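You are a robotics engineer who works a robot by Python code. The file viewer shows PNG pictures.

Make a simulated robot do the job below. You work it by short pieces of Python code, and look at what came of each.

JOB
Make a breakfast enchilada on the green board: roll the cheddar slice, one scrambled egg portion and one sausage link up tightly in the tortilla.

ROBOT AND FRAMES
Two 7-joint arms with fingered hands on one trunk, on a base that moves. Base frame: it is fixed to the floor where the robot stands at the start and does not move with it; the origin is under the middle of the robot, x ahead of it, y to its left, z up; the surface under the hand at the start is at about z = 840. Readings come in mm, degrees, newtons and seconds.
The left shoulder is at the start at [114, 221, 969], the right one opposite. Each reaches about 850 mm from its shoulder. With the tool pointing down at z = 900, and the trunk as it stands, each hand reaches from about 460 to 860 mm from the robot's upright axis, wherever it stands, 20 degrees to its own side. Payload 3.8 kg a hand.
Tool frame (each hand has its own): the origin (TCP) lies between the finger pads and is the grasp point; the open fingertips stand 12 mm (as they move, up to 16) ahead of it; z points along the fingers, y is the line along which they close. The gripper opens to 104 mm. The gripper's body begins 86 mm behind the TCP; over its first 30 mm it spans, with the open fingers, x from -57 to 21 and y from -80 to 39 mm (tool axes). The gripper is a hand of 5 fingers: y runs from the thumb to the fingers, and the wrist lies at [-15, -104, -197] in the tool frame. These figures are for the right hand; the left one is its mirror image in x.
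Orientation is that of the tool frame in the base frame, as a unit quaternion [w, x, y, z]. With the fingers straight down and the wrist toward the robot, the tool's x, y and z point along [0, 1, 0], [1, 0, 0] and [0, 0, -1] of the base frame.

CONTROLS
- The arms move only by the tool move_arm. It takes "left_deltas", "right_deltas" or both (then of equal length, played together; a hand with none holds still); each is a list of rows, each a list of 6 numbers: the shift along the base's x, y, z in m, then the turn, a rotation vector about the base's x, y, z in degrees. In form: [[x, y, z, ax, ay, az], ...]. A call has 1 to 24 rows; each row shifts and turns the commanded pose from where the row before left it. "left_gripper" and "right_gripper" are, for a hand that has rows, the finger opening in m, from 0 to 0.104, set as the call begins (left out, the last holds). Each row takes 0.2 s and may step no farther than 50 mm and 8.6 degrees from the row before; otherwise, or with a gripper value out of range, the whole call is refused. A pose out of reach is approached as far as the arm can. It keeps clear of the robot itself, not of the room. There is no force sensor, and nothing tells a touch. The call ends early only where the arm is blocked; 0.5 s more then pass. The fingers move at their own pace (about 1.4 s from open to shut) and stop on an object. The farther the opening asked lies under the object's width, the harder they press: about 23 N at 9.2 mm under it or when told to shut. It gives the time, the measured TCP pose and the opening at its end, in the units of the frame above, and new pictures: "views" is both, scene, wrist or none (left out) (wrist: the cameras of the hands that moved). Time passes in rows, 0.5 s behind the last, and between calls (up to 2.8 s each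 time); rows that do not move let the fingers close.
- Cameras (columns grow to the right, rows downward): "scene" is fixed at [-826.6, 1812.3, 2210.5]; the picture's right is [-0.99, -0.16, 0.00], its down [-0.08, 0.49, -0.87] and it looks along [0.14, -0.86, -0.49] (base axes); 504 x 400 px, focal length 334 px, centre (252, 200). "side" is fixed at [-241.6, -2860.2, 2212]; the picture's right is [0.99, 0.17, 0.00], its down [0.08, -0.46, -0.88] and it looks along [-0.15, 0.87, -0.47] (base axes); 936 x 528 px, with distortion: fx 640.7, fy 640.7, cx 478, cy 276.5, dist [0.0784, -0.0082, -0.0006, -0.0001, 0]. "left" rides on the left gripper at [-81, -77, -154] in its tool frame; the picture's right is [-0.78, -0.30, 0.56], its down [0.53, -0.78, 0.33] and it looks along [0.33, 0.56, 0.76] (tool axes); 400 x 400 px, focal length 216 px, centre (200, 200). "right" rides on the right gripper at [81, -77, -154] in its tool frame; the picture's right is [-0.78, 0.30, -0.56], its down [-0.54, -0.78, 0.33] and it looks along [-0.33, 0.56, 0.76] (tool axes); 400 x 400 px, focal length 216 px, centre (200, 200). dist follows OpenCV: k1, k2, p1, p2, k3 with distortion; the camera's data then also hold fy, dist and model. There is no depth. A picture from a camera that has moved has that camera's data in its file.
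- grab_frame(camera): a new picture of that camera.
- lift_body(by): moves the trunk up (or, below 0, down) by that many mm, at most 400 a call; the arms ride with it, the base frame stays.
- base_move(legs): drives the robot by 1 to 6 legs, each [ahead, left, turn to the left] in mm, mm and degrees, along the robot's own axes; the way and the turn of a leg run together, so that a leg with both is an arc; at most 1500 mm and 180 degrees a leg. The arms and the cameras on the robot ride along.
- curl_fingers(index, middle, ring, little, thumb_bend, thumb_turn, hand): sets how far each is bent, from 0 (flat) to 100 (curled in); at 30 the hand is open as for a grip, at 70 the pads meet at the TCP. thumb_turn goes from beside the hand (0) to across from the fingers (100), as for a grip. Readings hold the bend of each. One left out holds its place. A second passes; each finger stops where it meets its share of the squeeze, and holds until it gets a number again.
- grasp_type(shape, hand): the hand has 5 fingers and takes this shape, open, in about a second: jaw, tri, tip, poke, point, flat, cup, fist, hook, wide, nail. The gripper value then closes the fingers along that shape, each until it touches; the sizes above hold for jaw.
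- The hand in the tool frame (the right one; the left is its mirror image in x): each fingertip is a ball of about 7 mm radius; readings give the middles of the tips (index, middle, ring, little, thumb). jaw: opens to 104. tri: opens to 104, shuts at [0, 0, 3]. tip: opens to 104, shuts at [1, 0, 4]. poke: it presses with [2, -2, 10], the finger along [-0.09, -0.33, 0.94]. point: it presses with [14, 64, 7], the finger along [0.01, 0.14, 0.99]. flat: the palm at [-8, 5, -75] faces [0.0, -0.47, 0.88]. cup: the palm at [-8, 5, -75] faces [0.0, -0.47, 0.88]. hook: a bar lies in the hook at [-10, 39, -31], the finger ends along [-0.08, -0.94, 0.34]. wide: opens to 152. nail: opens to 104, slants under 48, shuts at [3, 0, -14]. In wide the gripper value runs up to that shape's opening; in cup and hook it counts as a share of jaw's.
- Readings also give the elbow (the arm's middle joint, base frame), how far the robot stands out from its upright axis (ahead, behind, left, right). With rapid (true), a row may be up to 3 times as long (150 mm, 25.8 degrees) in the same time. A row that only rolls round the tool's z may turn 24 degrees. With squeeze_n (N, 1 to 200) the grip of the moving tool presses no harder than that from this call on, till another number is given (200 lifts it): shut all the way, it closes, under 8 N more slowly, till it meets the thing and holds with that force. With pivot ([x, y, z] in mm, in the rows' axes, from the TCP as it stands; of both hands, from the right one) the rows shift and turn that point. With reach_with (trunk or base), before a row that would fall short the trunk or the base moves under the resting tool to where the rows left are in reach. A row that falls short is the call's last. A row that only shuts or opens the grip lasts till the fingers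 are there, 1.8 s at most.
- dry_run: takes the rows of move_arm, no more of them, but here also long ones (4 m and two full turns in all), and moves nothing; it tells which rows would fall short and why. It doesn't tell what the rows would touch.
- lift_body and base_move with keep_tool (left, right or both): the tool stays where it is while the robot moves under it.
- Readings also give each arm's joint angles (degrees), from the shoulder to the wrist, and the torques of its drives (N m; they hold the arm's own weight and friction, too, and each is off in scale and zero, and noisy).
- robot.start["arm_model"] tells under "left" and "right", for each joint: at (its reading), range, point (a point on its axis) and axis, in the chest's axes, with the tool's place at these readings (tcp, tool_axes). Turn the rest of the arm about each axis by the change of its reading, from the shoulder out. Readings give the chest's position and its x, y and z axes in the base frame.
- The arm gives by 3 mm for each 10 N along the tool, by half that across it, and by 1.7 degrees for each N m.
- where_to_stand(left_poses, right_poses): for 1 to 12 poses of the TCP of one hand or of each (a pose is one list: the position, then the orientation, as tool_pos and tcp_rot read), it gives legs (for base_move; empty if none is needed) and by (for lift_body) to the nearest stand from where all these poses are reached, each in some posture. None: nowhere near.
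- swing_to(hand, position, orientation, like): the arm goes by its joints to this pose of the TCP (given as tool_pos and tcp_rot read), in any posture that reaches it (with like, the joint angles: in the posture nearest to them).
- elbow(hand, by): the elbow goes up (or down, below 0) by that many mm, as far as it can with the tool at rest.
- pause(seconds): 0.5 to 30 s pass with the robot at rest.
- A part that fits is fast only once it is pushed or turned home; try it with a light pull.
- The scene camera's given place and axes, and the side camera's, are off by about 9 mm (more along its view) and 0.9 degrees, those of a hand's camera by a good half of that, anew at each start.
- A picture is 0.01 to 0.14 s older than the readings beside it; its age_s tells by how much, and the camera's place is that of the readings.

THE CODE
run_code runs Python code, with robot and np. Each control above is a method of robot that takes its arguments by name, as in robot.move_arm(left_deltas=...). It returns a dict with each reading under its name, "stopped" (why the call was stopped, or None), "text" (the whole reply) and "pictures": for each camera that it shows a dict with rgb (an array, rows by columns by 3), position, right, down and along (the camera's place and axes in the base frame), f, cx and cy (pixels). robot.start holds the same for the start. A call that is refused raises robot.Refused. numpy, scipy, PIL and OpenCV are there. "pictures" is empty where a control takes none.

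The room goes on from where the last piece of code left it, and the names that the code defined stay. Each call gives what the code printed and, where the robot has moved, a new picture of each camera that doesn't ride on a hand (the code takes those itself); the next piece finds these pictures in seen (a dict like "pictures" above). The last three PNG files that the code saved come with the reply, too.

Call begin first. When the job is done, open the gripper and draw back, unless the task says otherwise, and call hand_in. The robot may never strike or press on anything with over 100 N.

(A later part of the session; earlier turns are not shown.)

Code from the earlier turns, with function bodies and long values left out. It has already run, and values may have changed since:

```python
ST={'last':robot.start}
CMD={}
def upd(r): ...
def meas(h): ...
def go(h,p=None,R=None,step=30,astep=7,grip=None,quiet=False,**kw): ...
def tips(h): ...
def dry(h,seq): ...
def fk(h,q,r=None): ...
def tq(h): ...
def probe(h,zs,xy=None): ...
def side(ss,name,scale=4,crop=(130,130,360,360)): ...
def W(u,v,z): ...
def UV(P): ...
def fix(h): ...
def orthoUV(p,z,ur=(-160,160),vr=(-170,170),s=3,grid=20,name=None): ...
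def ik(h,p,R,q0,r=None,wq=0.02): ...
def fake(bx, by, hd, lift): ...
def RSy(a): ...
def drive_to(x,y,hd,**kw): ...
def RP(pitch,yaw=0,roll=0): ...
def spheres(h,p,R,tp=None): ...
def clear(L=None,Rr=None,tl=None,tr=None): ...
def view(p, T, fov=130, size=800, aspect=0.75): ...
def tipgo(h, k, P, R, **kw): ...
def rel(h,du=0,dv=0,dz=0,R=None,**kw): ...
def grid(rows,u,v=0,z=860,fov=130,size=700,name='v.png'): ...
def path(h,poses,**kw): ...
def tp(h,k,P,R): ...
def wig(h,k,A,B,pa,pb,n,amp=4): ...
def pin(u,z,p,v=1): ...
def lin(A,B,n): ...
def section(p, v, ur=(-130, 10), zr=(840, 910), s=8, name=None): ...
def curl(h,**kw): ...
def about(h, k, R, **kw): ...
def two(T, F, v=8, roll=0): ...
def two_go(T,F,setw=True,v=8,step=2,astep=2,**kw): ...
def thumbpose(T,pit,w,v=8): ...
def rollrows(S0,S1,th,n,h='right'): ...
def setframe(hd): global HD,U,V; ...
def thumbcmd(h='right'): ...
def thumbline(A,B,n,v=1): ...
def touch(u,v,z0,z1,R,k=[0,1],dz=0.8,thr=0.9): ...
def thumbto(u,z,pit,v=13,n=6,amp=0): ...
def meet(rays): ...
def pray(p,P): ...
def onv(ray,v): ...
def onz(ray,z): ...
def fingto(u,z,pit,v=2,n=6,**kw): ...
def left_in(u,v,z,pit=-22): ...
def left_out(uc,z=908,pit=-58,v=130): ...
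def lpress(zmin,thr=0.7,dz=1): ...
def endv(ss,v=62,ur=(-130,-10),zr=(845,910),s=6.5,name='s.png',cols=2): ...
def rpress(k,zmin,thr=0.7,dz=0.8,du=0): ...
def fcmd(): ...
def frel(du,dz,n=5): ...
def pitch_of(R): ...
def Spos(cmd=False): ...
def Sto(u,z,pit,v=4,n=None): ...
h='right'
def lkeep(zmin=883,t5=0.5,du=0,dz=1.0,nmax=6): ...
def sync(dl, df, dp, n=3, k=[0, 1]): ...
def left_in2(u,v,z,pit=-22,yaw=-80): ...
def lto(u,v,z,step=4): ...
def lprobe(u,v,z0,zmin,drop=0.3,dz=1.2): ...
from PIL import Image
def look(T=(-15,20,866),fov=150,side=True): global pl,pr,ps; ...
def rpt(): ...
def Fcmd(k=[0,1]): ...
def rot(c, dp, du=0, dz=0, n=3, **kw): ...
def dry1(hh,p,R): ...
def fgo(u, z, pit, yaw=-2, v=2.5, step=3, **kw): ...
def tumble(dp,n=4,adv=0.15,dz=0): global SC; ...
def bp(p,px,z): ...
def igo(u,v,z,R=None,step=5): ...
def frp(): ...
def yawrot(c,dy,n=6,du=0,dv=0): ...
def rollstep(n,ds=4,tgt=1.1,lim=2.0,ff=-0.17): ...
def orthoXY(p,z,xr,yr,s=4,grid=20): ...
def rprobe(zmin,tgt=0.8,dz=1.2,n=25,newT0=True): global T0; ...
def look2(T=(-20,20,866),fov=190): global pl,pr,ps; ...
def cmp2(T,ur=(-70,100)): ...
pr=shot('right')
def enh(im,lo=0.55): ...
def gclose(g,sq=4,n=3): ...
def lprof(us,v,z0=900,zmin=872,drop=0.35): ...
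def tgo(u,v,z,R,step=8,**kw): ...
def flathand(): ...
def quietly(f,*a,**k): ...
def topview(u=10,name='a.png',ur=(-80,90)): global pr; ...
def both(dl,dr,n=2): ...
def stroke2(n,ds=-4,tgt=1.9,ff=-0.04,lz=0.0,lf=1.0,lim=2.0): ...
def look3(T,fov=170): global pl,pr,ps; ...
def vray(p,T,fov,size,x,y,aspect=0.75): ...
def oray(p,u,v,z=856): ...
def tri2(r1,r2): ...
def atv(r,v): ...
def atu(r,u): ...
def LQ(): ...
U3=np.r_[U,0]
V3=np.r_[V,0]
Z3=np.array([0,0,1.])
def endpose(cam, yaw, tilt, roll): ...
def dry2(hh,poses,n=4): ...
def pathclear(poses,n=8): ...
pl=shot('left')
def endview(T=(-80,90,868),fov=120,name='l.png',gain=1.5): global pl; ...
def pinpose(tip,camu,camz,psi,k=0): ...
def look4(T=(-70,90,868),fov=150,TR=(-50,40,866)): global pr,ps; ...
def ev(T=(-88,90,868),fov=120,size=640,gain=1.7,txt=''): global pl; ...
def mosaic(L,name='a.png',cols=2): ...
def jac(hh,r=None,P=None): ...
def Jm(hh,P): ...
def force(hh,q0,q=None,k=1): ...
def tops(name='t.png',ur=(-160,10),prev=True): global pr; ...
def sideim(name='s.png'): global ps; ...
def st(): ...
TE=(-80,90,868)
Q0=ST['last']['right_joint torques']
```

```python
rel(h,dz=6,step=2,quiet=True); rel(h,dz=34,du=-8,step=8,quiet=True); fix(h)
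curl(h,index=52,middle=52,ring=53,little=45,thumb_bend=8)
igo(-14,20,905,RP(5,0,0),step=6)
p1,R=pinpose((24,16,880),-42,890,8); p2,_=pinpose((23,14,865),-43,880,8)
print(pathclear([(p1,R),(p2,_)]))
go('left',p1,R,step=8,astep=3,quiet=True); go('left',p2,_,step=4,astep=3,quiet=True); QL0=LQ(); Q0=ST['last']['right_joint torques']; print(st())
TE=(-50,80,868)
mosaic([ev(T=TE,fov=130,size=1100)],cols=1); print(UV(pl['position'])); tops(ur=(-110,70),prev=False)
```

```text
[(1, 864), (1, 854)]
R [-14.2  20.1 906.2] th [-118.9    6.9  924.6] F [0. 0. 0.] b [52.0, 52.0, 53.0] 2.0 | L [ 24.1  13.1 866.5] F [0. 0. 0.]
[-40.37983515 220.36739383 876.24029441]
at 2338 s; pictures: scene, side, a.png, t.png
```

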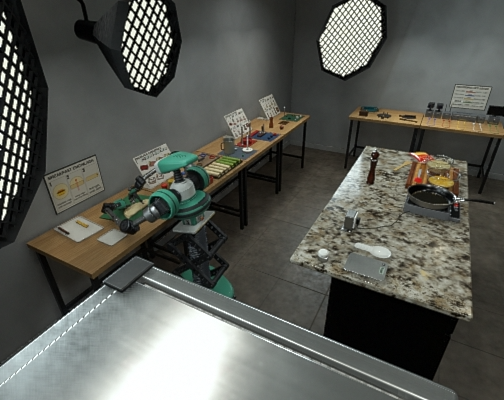

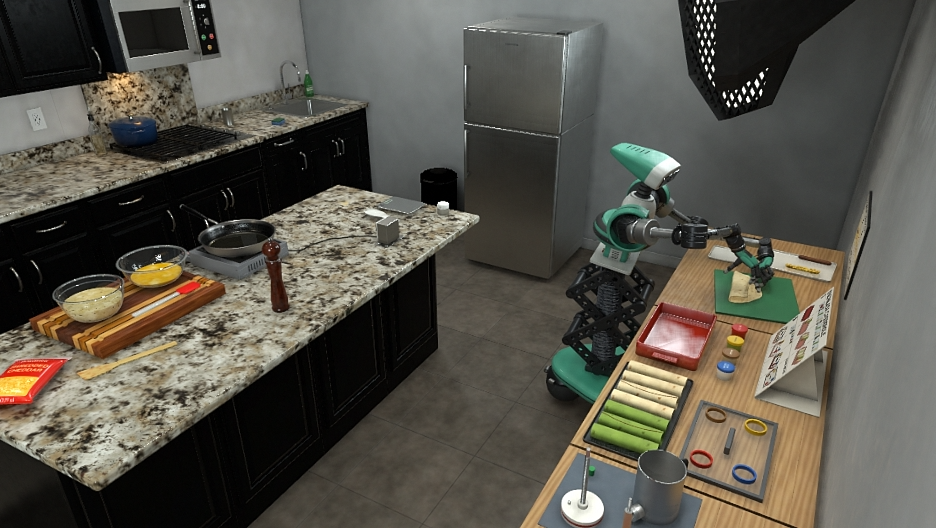

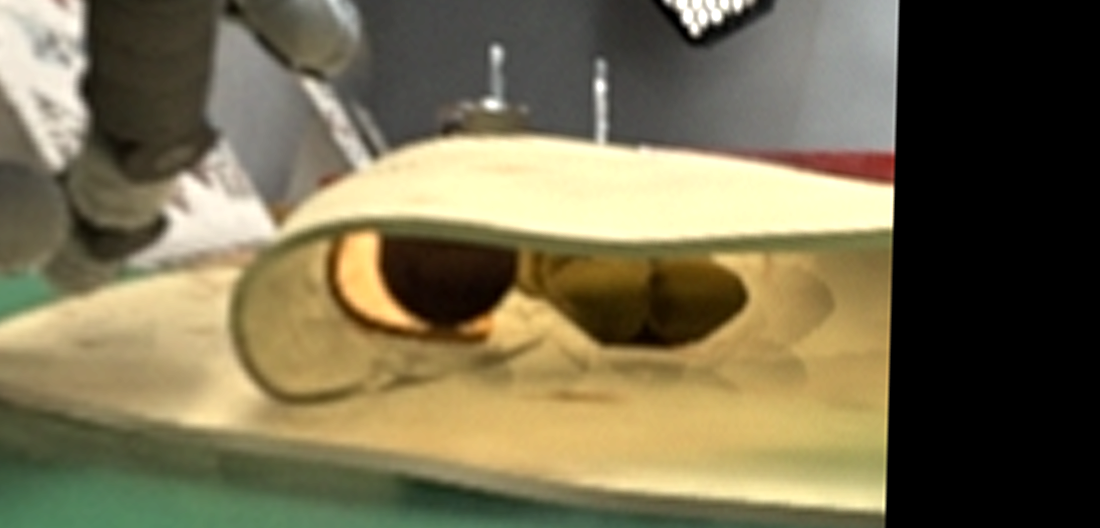

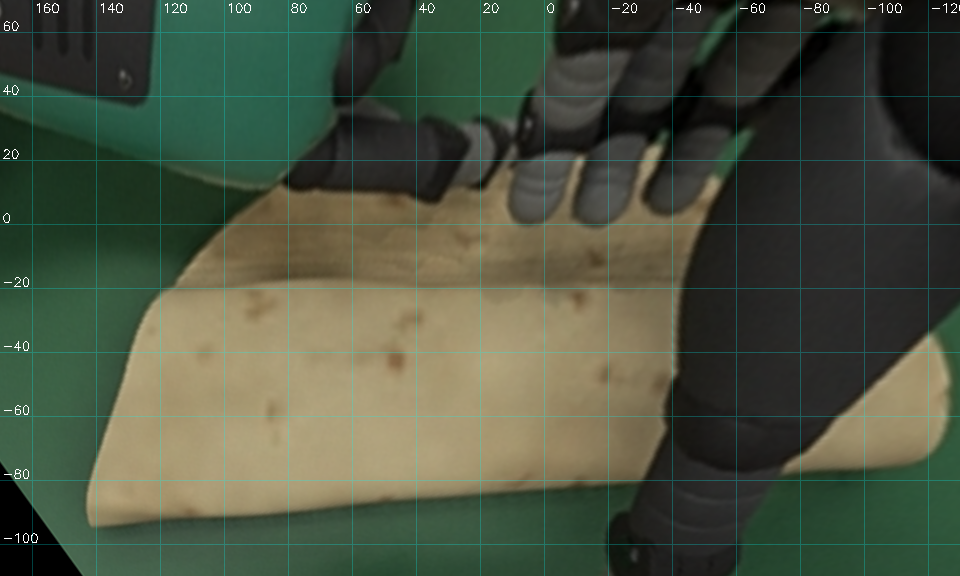

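```python
def pindown(tgt=5,n=12):
    for i in range(n):
        rel('left',dz=-1.1,step=3,quiet=True); F=force('left',QL0,k=0); P=UV(tips('left'))[0]
        if F[2]<-tgt or P[2]<856: break
    print('pin',np.round(P,1),F,i)
pindown()
igo(-11,20,885,step=6); print(clear()); igo(-10,21,868,step=4); print(clear(),st()); Q0=ST['last']['right_joint torques']
igo(-11,22,862.5,step=2); print(st(),np.round(UV(tips(h)),1).tolist())
mosaic([ev(T=TE,fov=130,size=1100)],cols=1); print(UV(pl['position'])); tops(ur=(-110,70),prev=False)
```

```text
pin [ 23.2  13.7 858.4] [-1.  -1.1 -5.8] 8
(-4, 4, 0, 844, 873)
(-7, 4, 1, 844, 858) R [-11.1  19.6 868.2] th [-115.9    6.4  886.6] F [ 0.1  0.2 -0.4] b [52.0, 52.0, 53.0] 2.0 | L [ 22.6  12.6 860.3] F [-0.7 -0.6 -6.6]
R [-11.1  19.7 864.3] th [-114.8    6.8  883.3] F [-0.5  0.2  0.8] b [52.0, 52.0, 53.0] 2.0 | L [ 22.5  12.5 860.5] F [-0.5 -0.8 -6.8] [[-11.1, 19.7, 864.3], [-11.1, 2.6, 864.9], [-10.4, -13.2, 868.6], [2.3, -28.0, 879.8], [-114.8, 6.8, 883.3]]
[-41.18880329 220.83355652 868.43732352]
at 2348 s; pictures: scene, side, a.png, t.png
```

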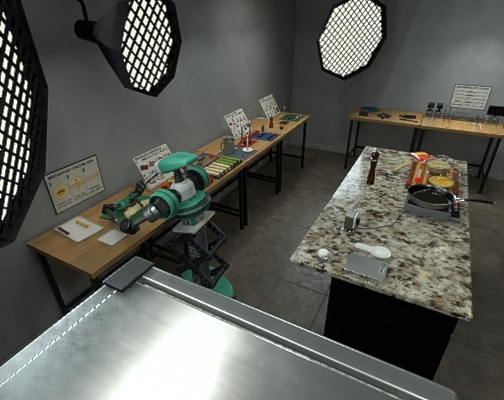

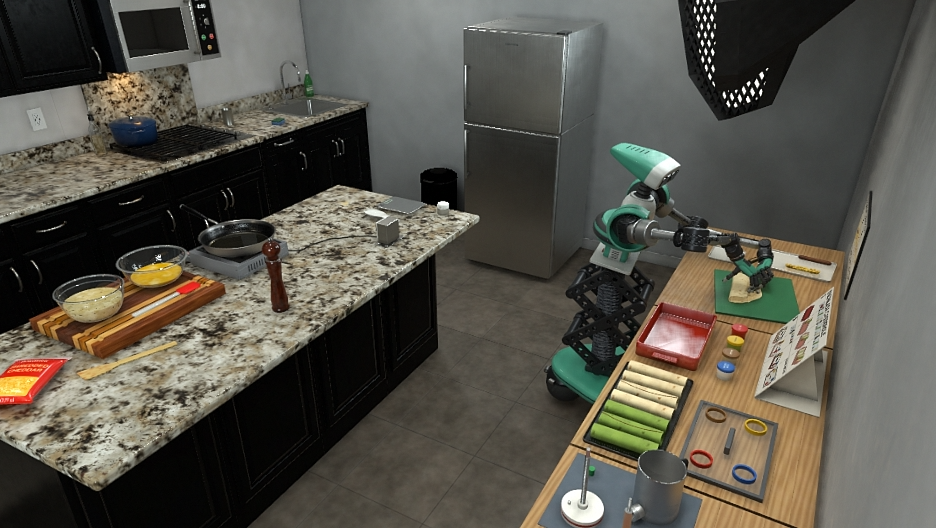

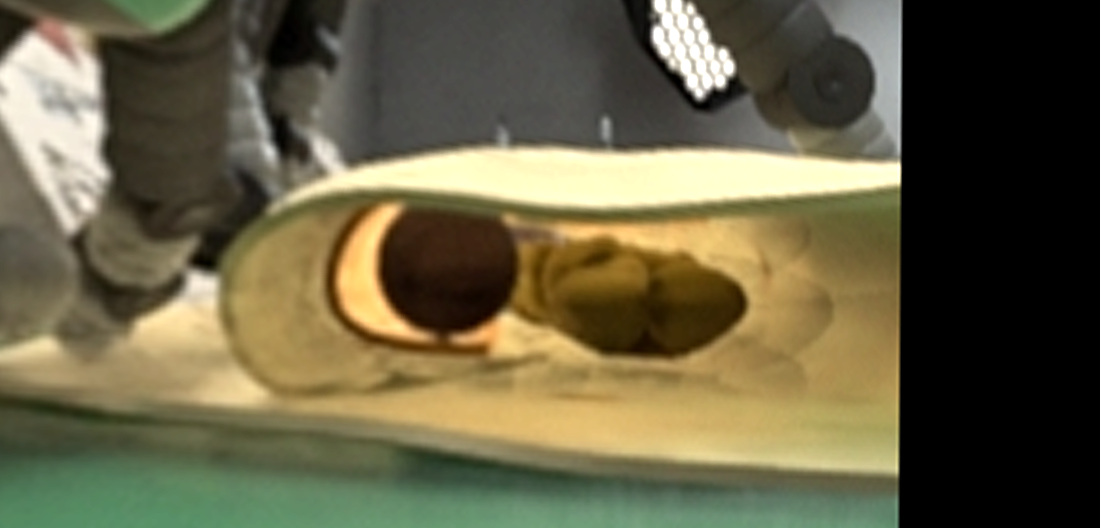

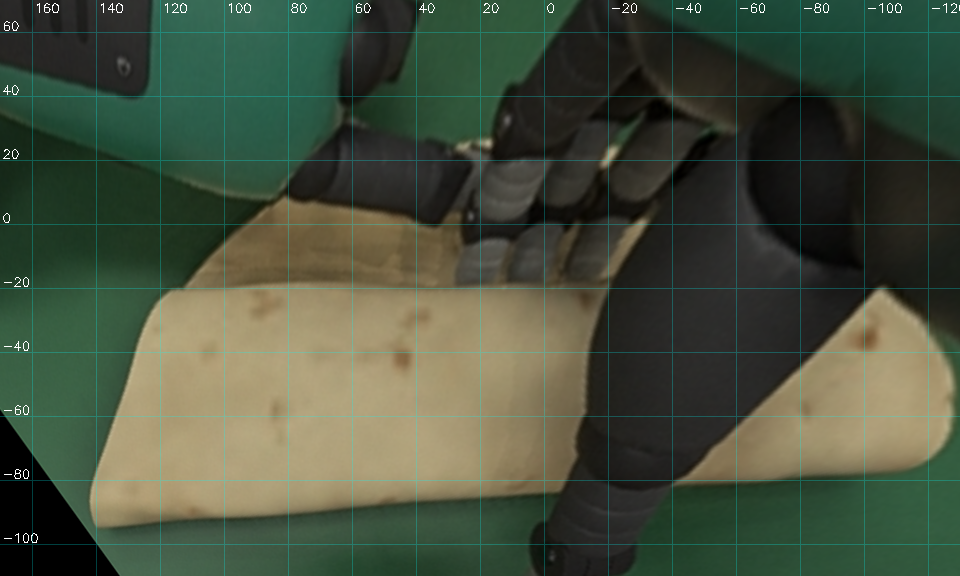

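```python
igo(-13,21,862.5,RP(5,0,4),step=2); print(st(),np.round(UV(tips(h)),1).tolist()); Q0=ST['last']['right_joint torques']
TE=(-52,80,868); L=[ev(T=TE,fov=120,txt='0')]
for i in range(5):
    z=UV(tips(h))[1,2]
    rel(h,du=-3.2,dv=0.8,dz=float(np.clip(861.3-z,-0.8,0.8))*0.7,step=1.6,quiet=True); print(st()); L.append(ev(T=TE,fov=120,txt=str(i+1)))
mosaic(L); tops(ur=(-120,50))
```

```text
R [-14.2  23.7 862.5] th [-118.1    9.7  879.8] F [-1.6  0.9 -0.7] b [52.0, 52.0, 52.0] 2.0 | L [ 22.6  13.7 857.8] F [-0.   0.2 -6.7] [[-14.2, 23.7, 862.5], [-14.3, 6.6, 861.8], [-13.1, -10.2, 863.9], [-1.0, -25.2, 874.3], [-118.1, 9.7, 879.8]]
R [-15.6  23.3 862.1] th [-120.1    9.4  879.3] F [-0.5 -0.9 -1.5] b [52.0, 52.0, 52.0] 2.0 | L [ 22.8  13.8 857.6] F [ 0.3 -0.6 -6.7]
R [-17.7  23.2 861.7] th [-122.2    9.5  879. ] F [-0.4 -0.3  0.1] b [52.0, 52.0, 52.0] 2.0 | L [ 22.7  14.3 857.6] F [-0.3 -0.6 -6.6]
R [-21.1  24.6 861.8] th [-125.6   10.9  879.1] F [-1.  -0.7  0.7] b [52.0, 52.0, 52.0] 2.0 | L [ 22.8  14.  857.5] F [-0.2 -0.4 -6.3]
R [-24.4  26.4 861.5] th [-128.9   12.7  878.8] F [-1.6 -0.8  1.2] b [52.0, 52.0, 52.0] 2.0 | L [ 22.6  14.1 857.6] F [ 0.5 -0.9 -6.9]
R [-27.7  25.9 862.4] th [-132.1   12.   879.7] F [-2.2 -1.   1.3] b [52.0, 51.0, 52.0] 2.0 | L [ 22.8  13.7 857.3] F [ 0.   0.2 -6.2]
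at 2355 s; pictures: scene, side, a.png, t.png
```

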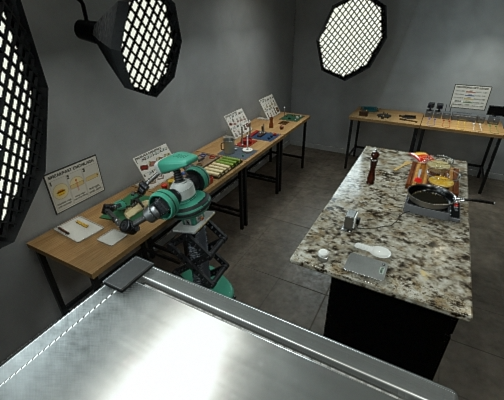

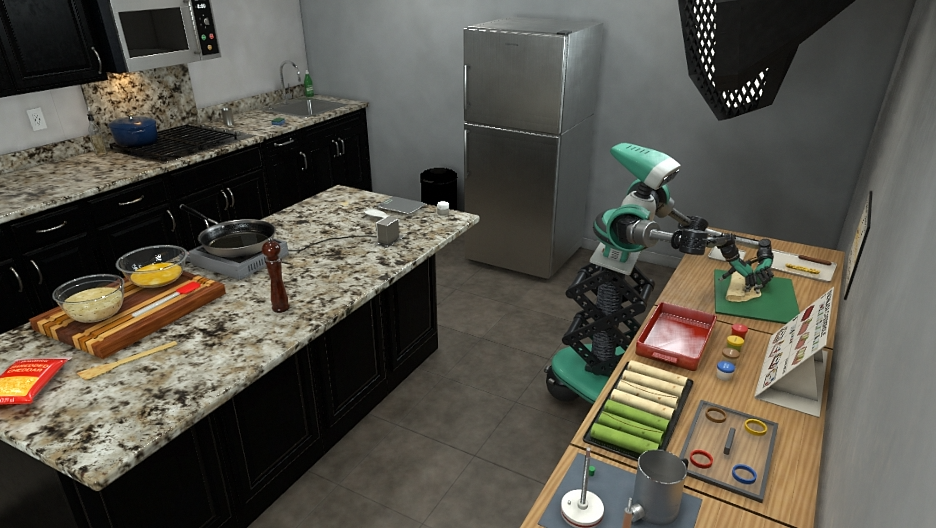

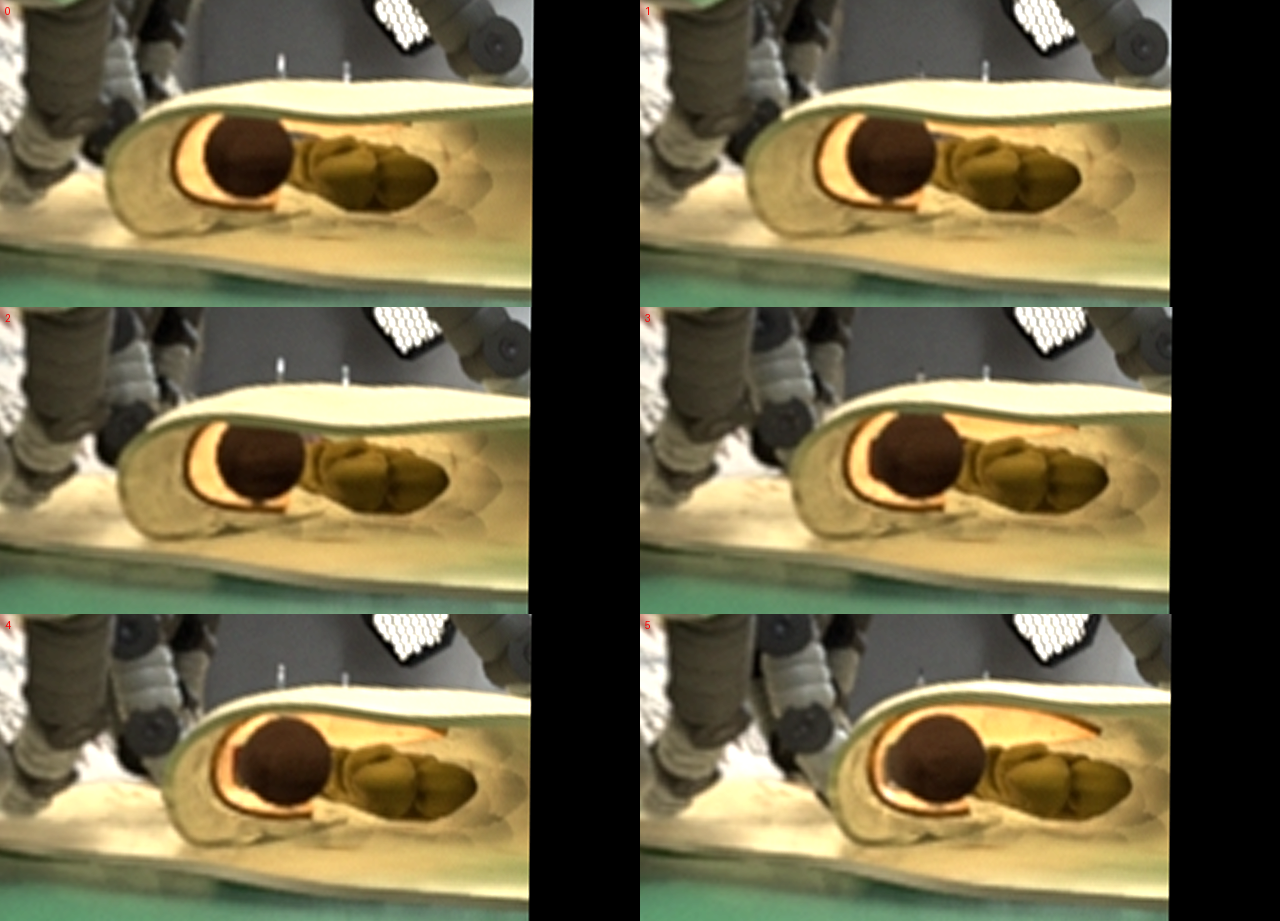

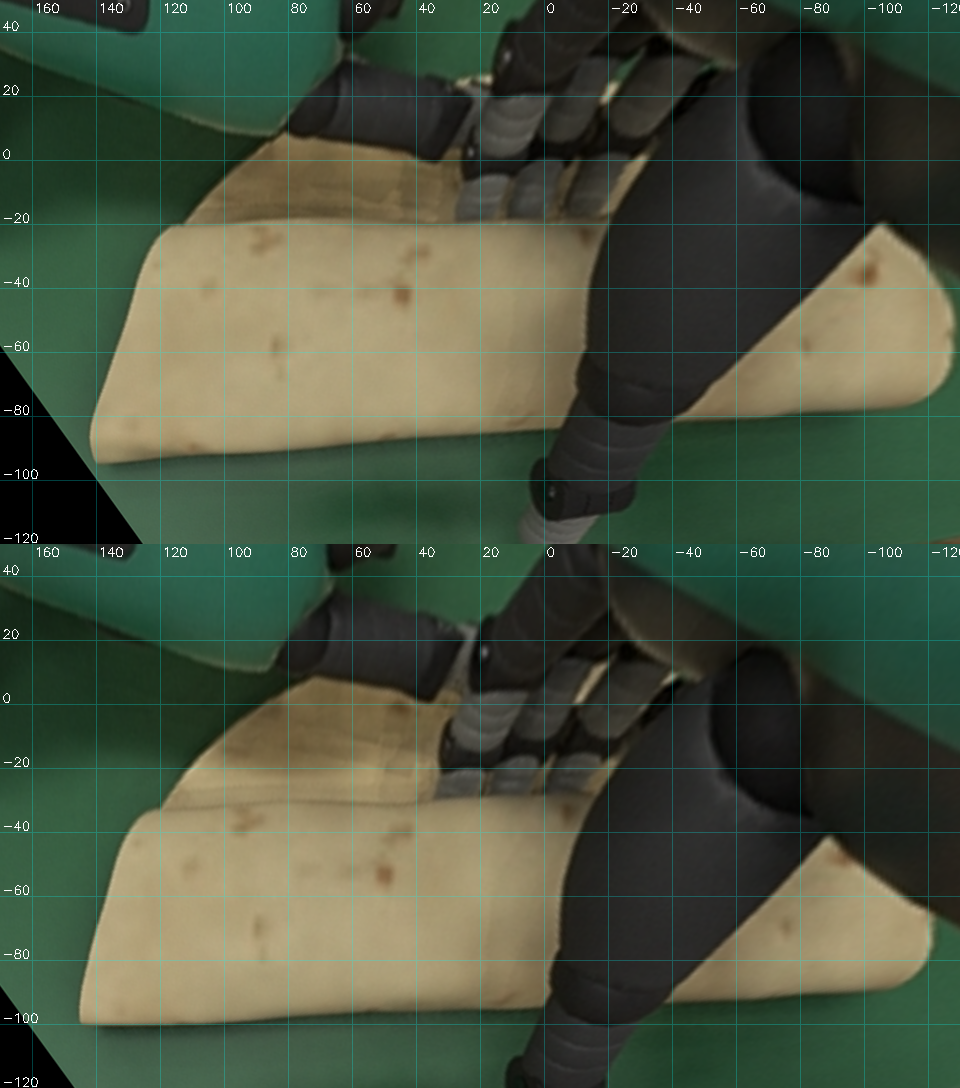

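```python
import cv2
def enh(A):
    g=cv2.cvtColor(A,cv2.COLOR_RGB2LAB).astype(float); l=g[...,0]; b=cv2.GaussianBlur(l,(0,0),25); g[...,0]=np.clip(140+(l-b)*3.0,0,255); g[...,1]=np.clip(128+(g[...,1]-cv2.GaussianBlur(g[...,1],(0,0),25))*3+3,0,255)
    return cv2.cvtColor(g.astype(np.uint8),cv2.COLOR_LAB2RGB)
ims=[enh(np.array(Image.fromarray(L[k][170:300,40:530]).resize((1225,325),Image.LANCZOS))) for k in (0,3,5)]
Image.fromarray(np.vstack(ims)).save('a.png')
```

```text
at 2355 s; pictures: a.png
```

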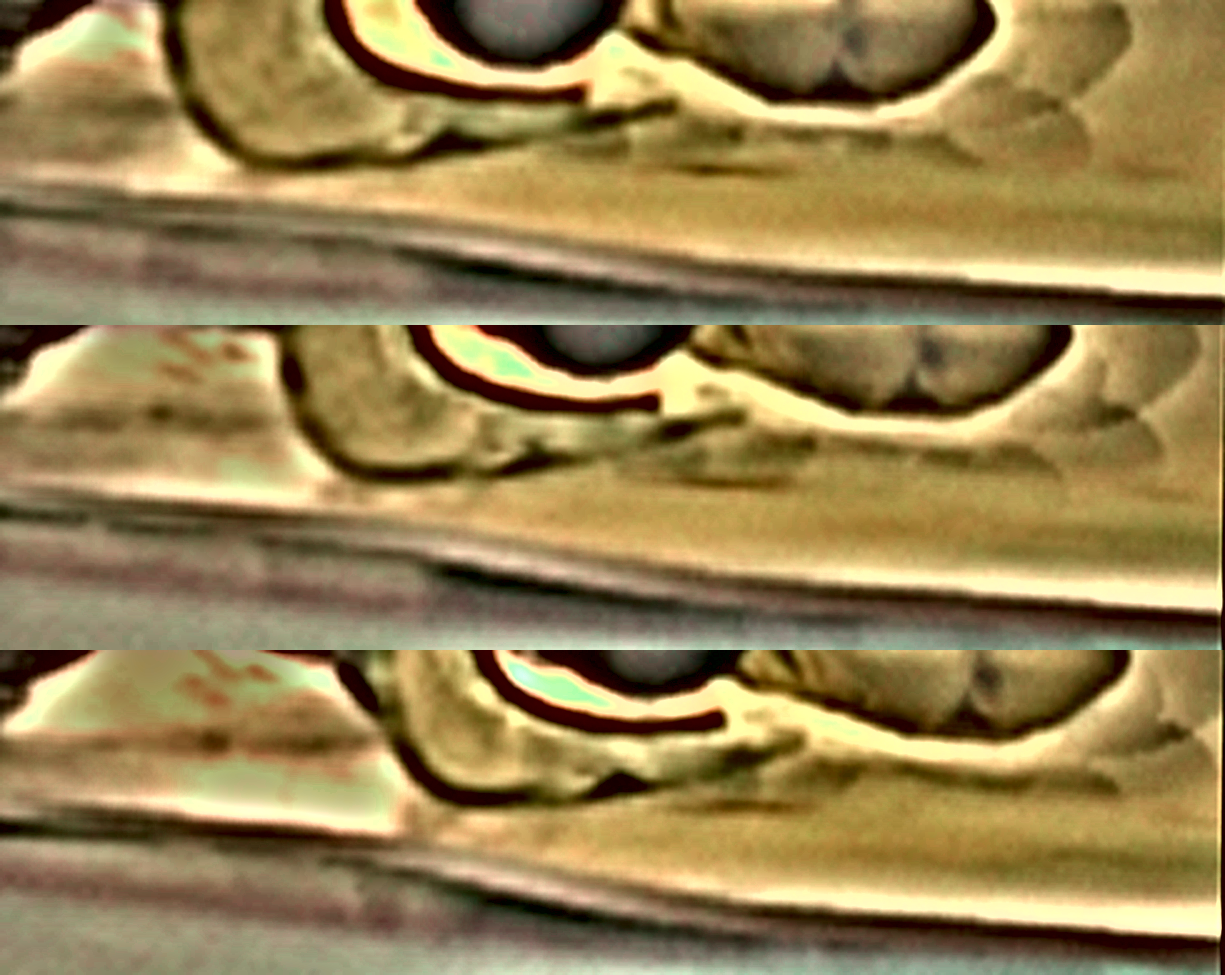

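```python
L=[ev(T=TE,fov=120,txt='0')]
for i in range(3):
    z=UV(tips(h))[1,2]
    rel(h,du=-3.0,dv=0.3,dz=float(np.clip(861.0-z,-0.8,0.8))*0.7,step=1.5,quiet=True); print(st()); L.append(ev(T=TE,fov=120,txt=str(i+1)))
mosaic(L); tops(ur=(-120,50))
def strip(ks,name='s.png',box=(170,300,40,530)):
    Image.fromarray(np.vstack([enh(np.array(Image.fromarray(L[k][box[0]:box[1],box[2]:box[3]]).resize((1225,325),Image.LANCZOS))) for k in ks])).save(name)
strip((0,2,3))
```

```text
R [-30.5  26.2 862.2] th [-134.9   12.2  879.5] F [-1.9 -1.3 -0.2] b [51.0, 51.0, 51.0] 2.0 | L [ 22.6  13.5 857.4] F [ 0.7  0.3 -6.6]
R [-31.9  28.7 861.6] th [-138.1   13.9  879.2] F [-3.2 -0.9  0.8] b [51.0, 51.0, 51.0] 2.0 | L [ 22.4  13.9 857.6] F [ 1.  -0.4 -6.9]
R [-33.   29.8 862.5] th [-139.2   15.1  880.1] F [-4.1 -1.1  0.7] b [51.0, 51.0, 51.0] 2.0 | L [ 22.4  13.9 857.5] F [ 1.1 -0.3 -6.8]
at 2358 s; pictures: scene, side, a.png, t.png, s.png
```

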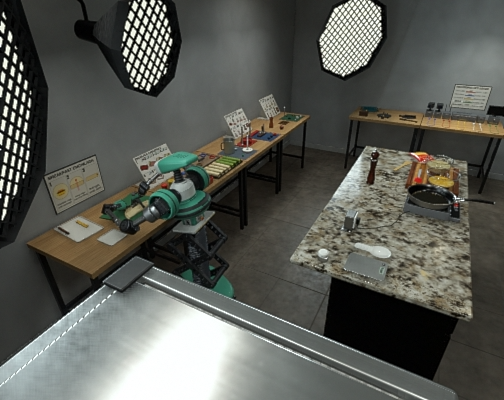

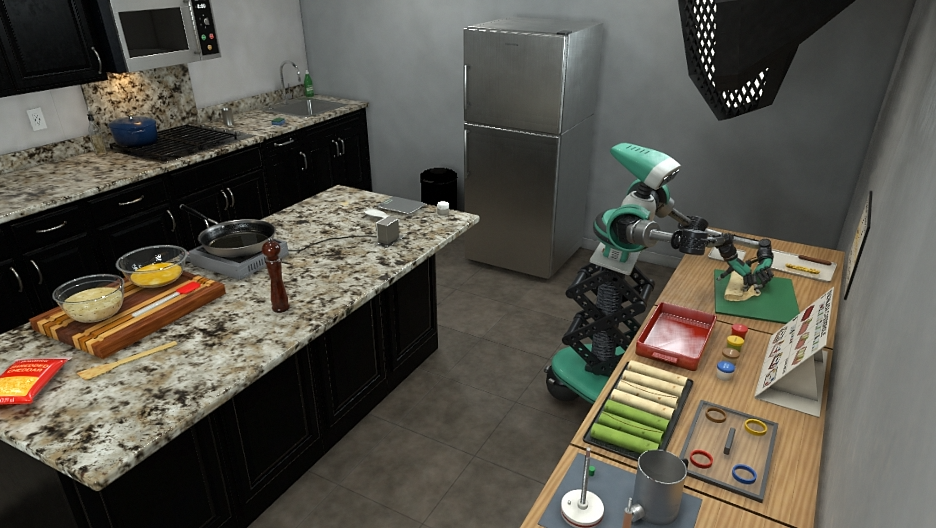

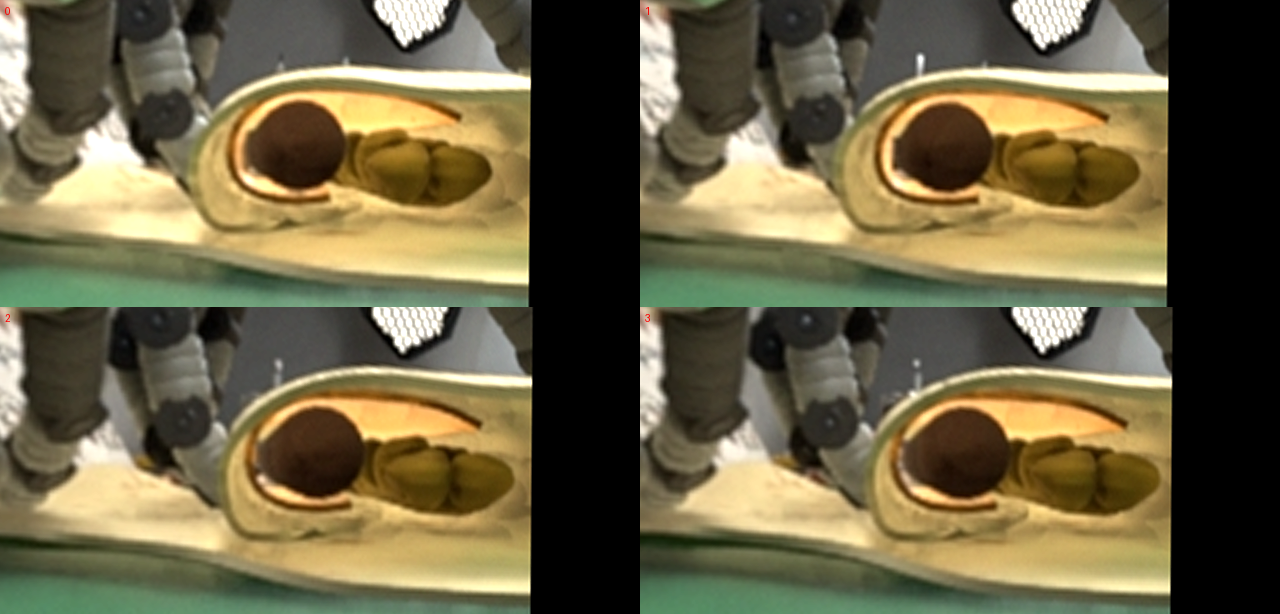

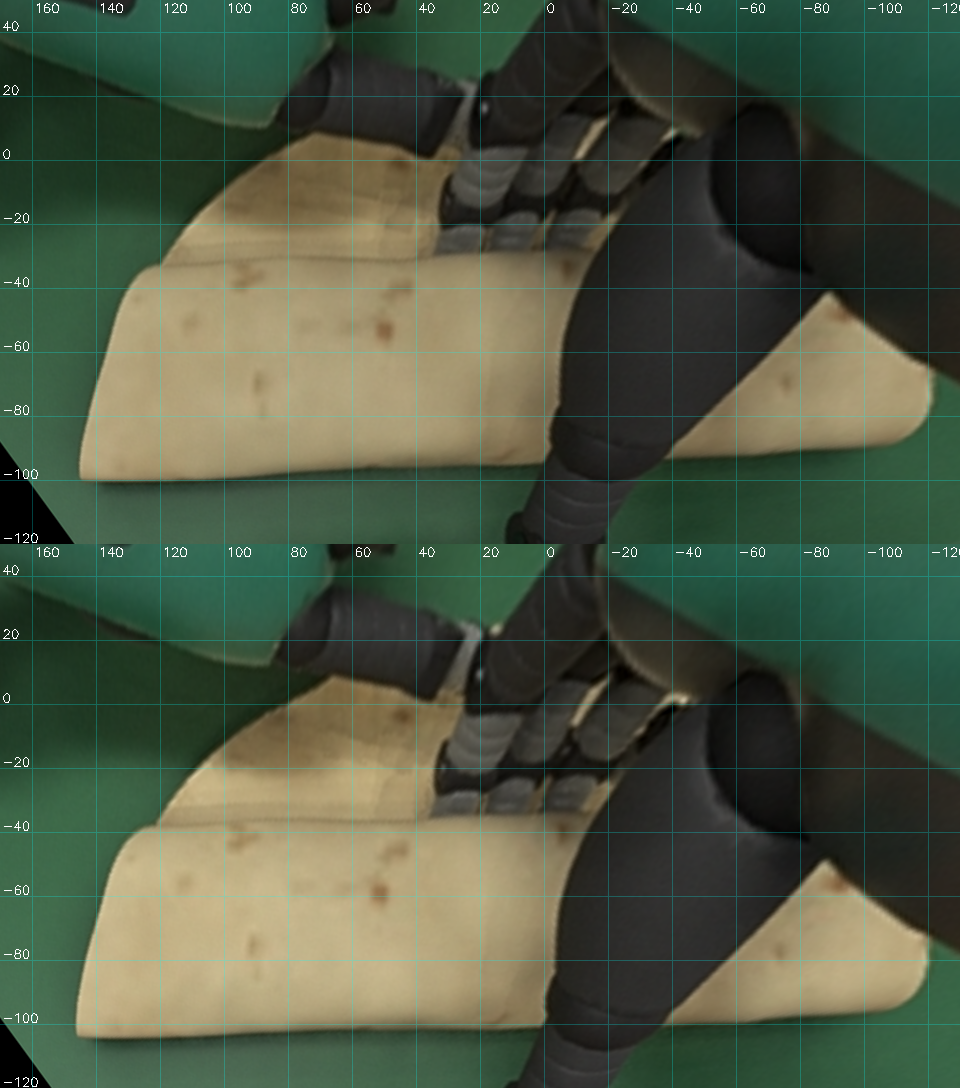

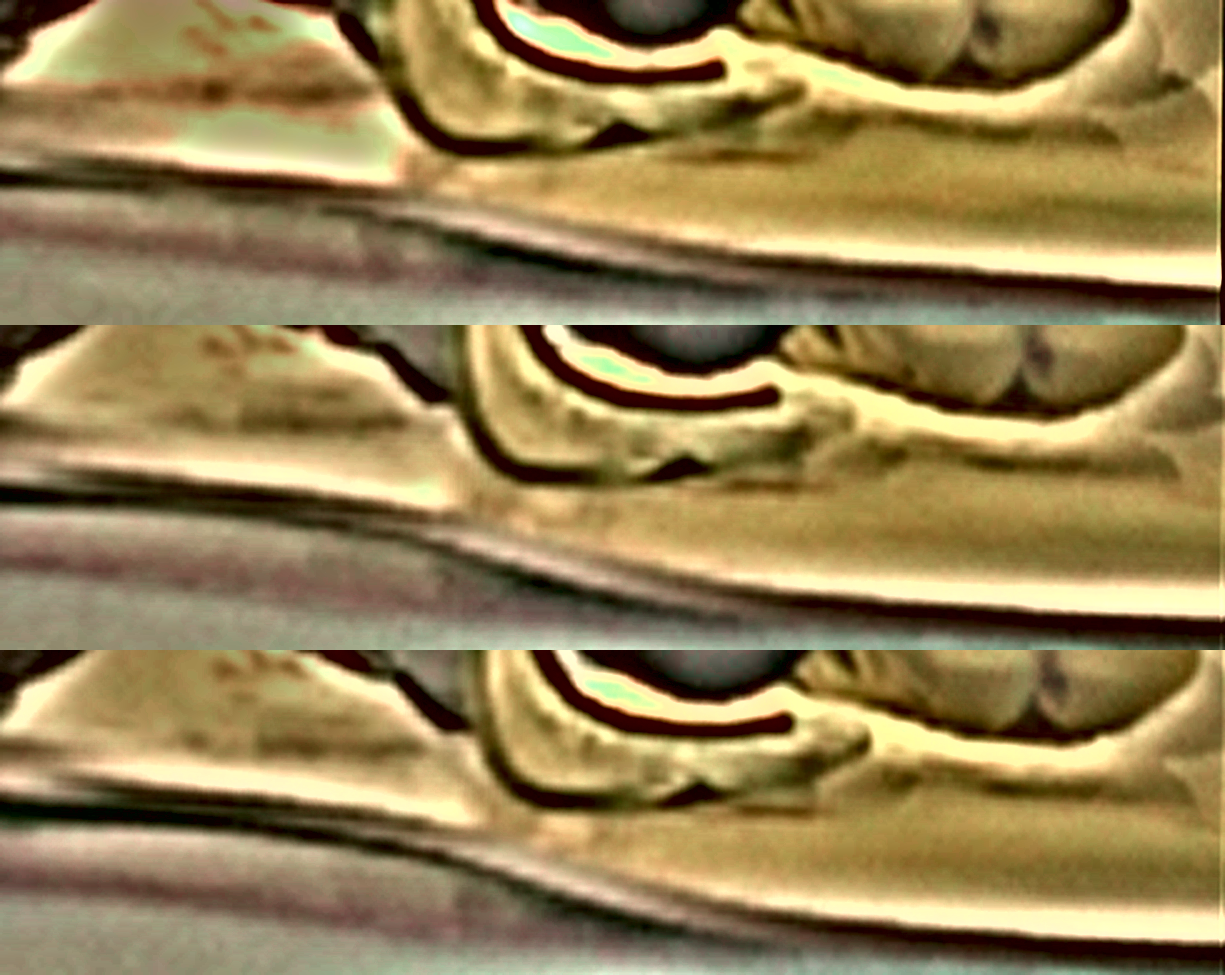

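```python
for i in range(3):
    rel(h,du=3.0,dz=0.2,step=1.5,quiet=True); print(st())
L=[ev(T=TE,fov=120,txt='rel')]
rel('left',dz=7,step=2,quiet=True); rel('left',dz=4,step=2,quiet=True); print(st())
p2,R=pinpose((12,26,866),-56,880,16)
print(pathclear([(p2,R)]))
a,ra=spheres('left',p2,R,None); print(np.round(UV(a[[3,7,32,33,34,35,56]])).tolist())
tops(ur=(-120,50)); mosaic(L,cols=1)
```

```text
R [-32.7  30.2 862.7] th [-138.9   15.4  880.6] F [-1.9 -0.7  0.5] b [51.0, 51.0, 51.0] 2.0 | L [ 22.5  13.5 857.5] F [ 1.6  0.  -6.5]
R [-30.3  29.5 863.3] th [-135.5   14.9  880.5] F [ 0.4 -0.5 -0.3] b [51.0, 51.0, 52.0] 2.0 | L [ 22.7  13.3 858.2] F [ 1.4 -0.8 -6.9]
R [-26.6  29.1 863.8] th [-131.8   14.7  881.1] F [ 0.5 -0.8  0.1] b [52.0, 52.0, 52.0] 2.0 | L [ 21.8  14.2 857.3] F [ 1.2  0.3 -6.5]
R [-26.1  29.2 863.4] th [-131.3   14.8  880.6] F [ 0.6 -1.1  0.9] b [52.0, 52.0, 52.0] 2.0 | L [ 23.1  11.7 866.1] F [ 0.2 -0.1 -0. ]
[(-7, 854)]
[[-15.0, 47.0, 889.0], [-23.0, 99.0, 909.0], [7.0, 67.0, 876.0], [16.0, 91.0, 883.0], [24.0, 115.0, 890.0], [33.0, 139.0, 898.0], [-62.0, 246.0, 881.0]]
at 2364 s; pictures: scene, side, t.png, a.png
```

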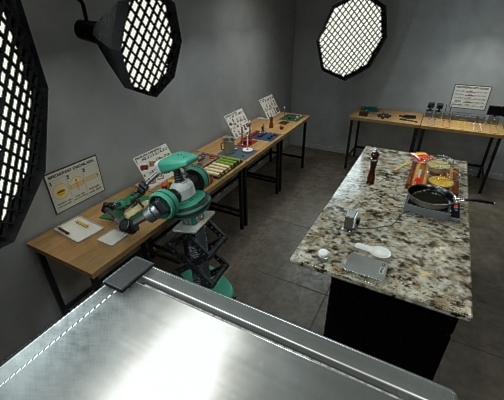

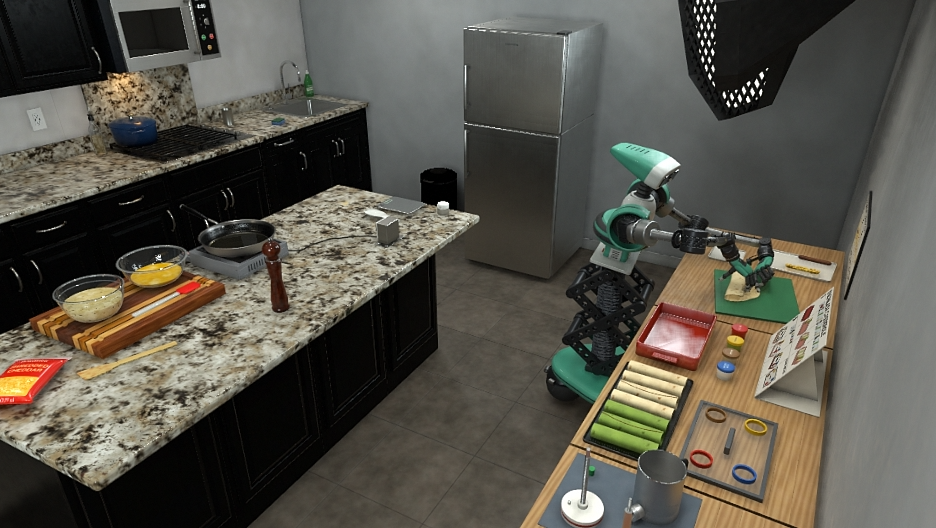

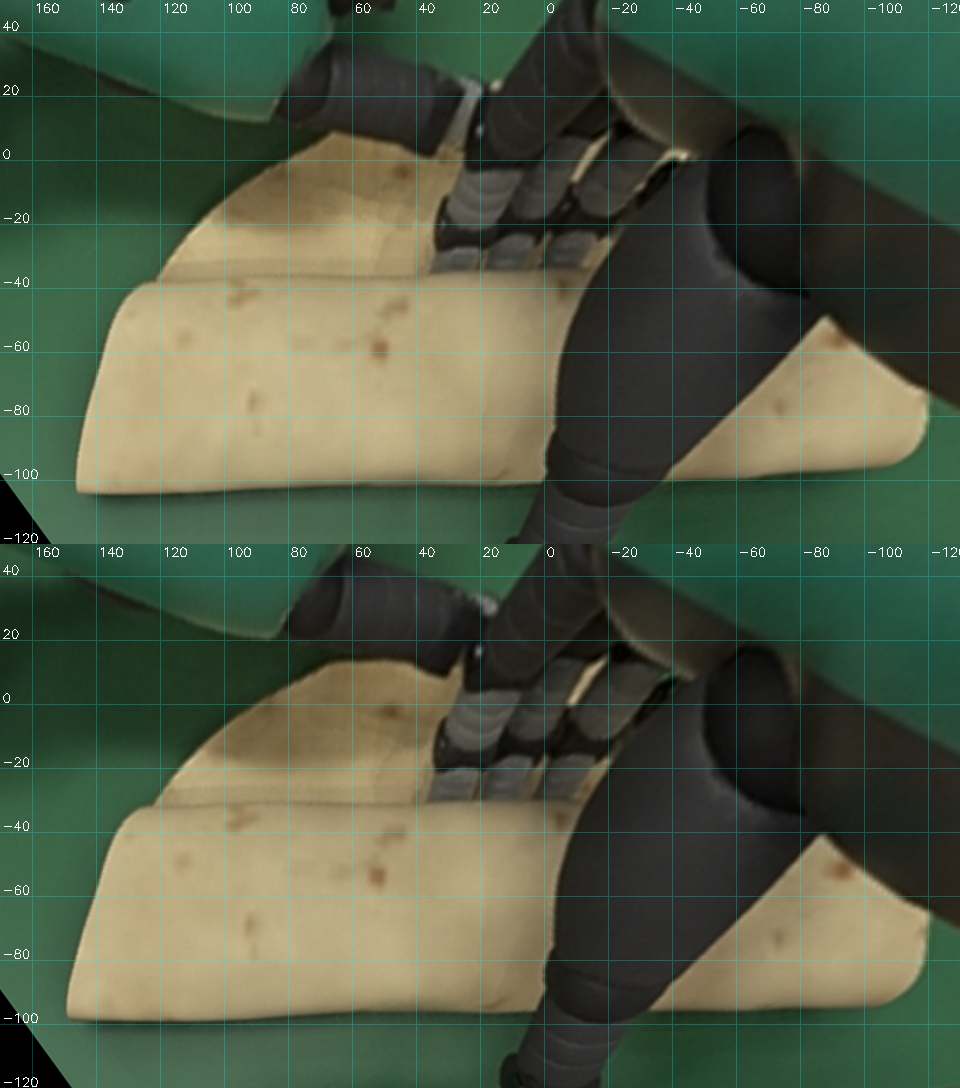

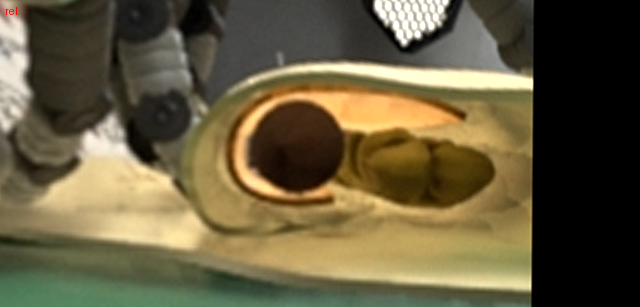

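```python
rel(h,du=4,dz=3,step=2,quiet=True); rel(h,dv=-8,dz=40,step=8,quiet=True); fix(h); rel(h,dv=-70,dz=25,step=15,quiet=True)
pA_=(CMD['left'][0]+V3*30+Z3*14,CMD['left'][1])
pm,Rm=endpose((-60,255,886),-32,13,30); p,R=endpose((-78,250,880),-42,10,22)
print(pathclear([pA_,(pm,Rm),(p,R)]))
go('left',*pA_,step=8,quiet=True); go('left',pm,Rm,step=8,astep=4,quiet=True); go('left',p,R,step=6,astep=4,quiet=True); print(st())
L=[ev(T=(-66,80,868),fov=120,size=1100,txt='a')]; print(UV(pl['position']))
rel('left',du=-14,step=5,quiet=True); L.append(ev(T=(-66,80,868),fov=120,size=1100,txt='b')); print(UV(pl['position']))
mosaic(L,cols=1)
```

```text
[(75, 855), (84, 856), (76, 851)]
R [-23.  -47.7 931. ] th [-128.2  -62.3  948.2] F [ 2.1 -0.4 -0.4] b [52.0, 52.0, 53.0] 2.0 | L [-16.2  40.3 895.2] F [ 0.8 -1.2 -1.3]
[-60.72502226 253.29487437 885.74242514]
[-74.99313014 252.54968732 885.94200049]
at 2374 s; pictures: scene, side, a.png
```

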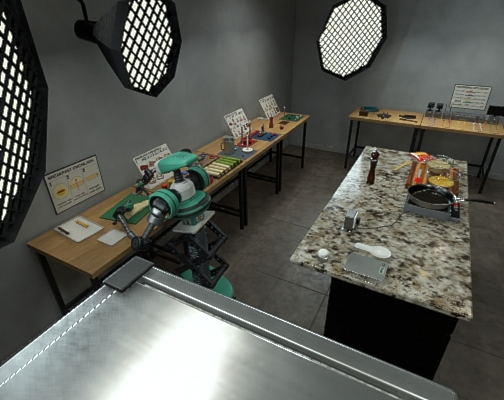

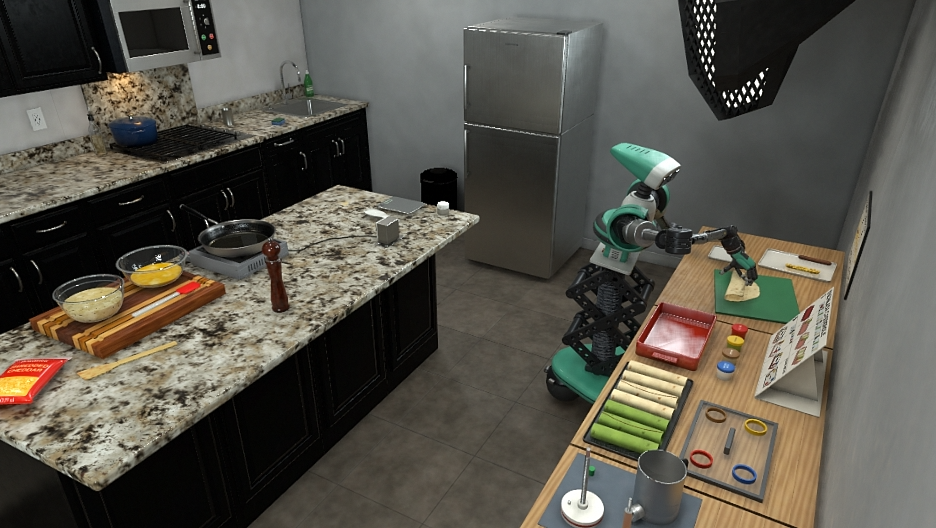

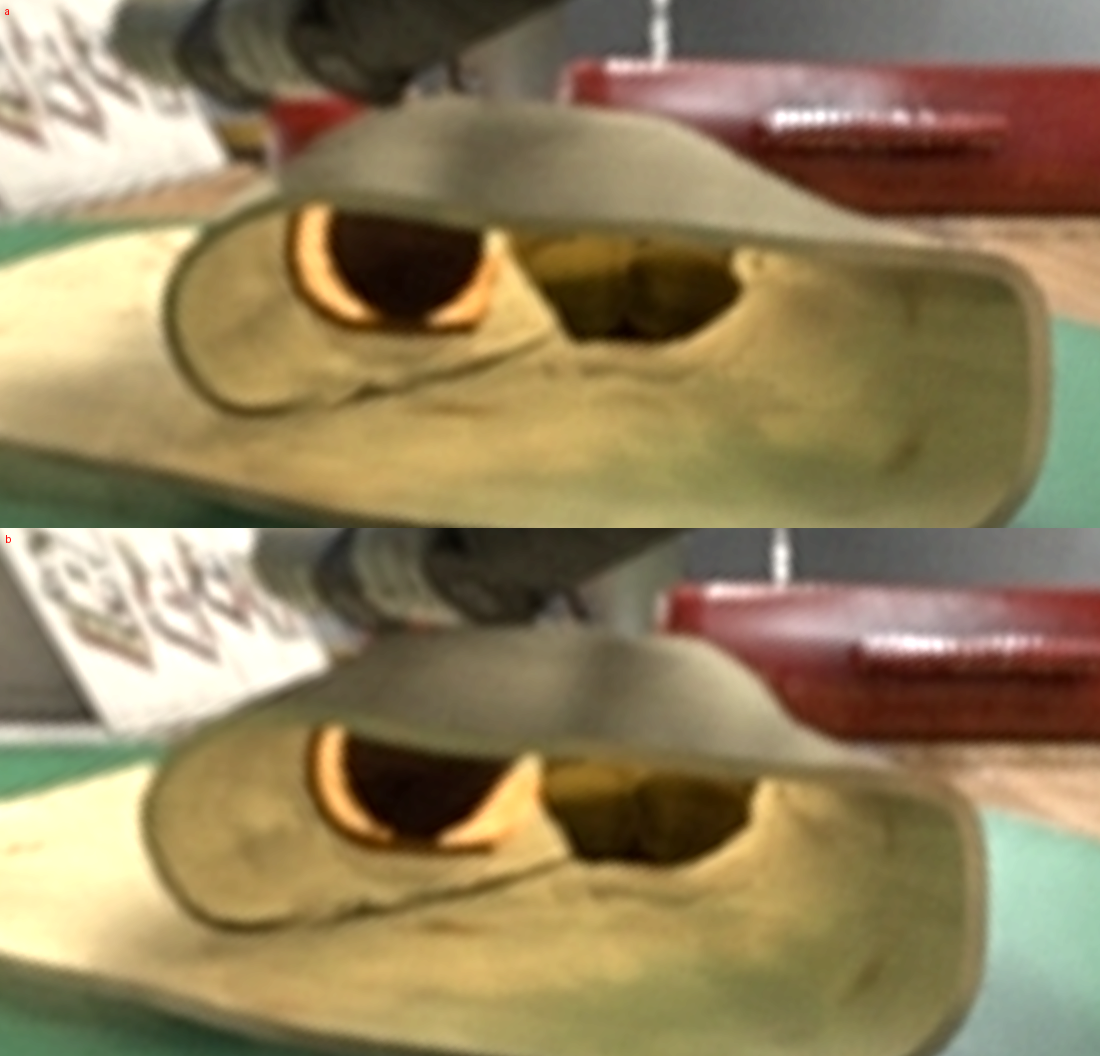

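```python
print(UV(CMD['left'][0]),UV(meas('left')[0]),np.degrees((CMD['left'][1]*meas('left')[1].inv()).magnitude()),ST['last']['left_joint angles'],ST['last']['left_elbow'])
fix('left')
p,R=endpose((-84,252,877),-28,9,32)
print(pathclear([(p,R)]),dry2('left',[(p,R)])[:200],np.round(UV(p+R.apply(np.array(ST['last']['left_fingertips']))),0).tolist())
```

```text
[-47.32020177  74.25385728 937.64554579] [-10.59081588  83.72505371 937.        ] 11.59081516623406 [28.6, 29.0, -22.2, 104.4, 91.4, -51.4, -171.2] [202.0, 210.5, 891.6]
[(79, 848)] every row is in reach left fingertips at the last pose, as now bent (base frame): [[496.0, -230.0, 894.0], [484.0, -148.0, 938.0], [474.0, -145.0, 951.0], [466.0, -145.0, 960.0], [497.0, -188.0, 901.0 [[-24.0, 43.0, 894.0], [-60.0, 117.0, 938.0], [-70.0, 117.0, 951.0], [-79.0, 114.0, 960.0], [-36.0, 83.0, 902.0]]
at 2374 s; pictures: scene, side
```

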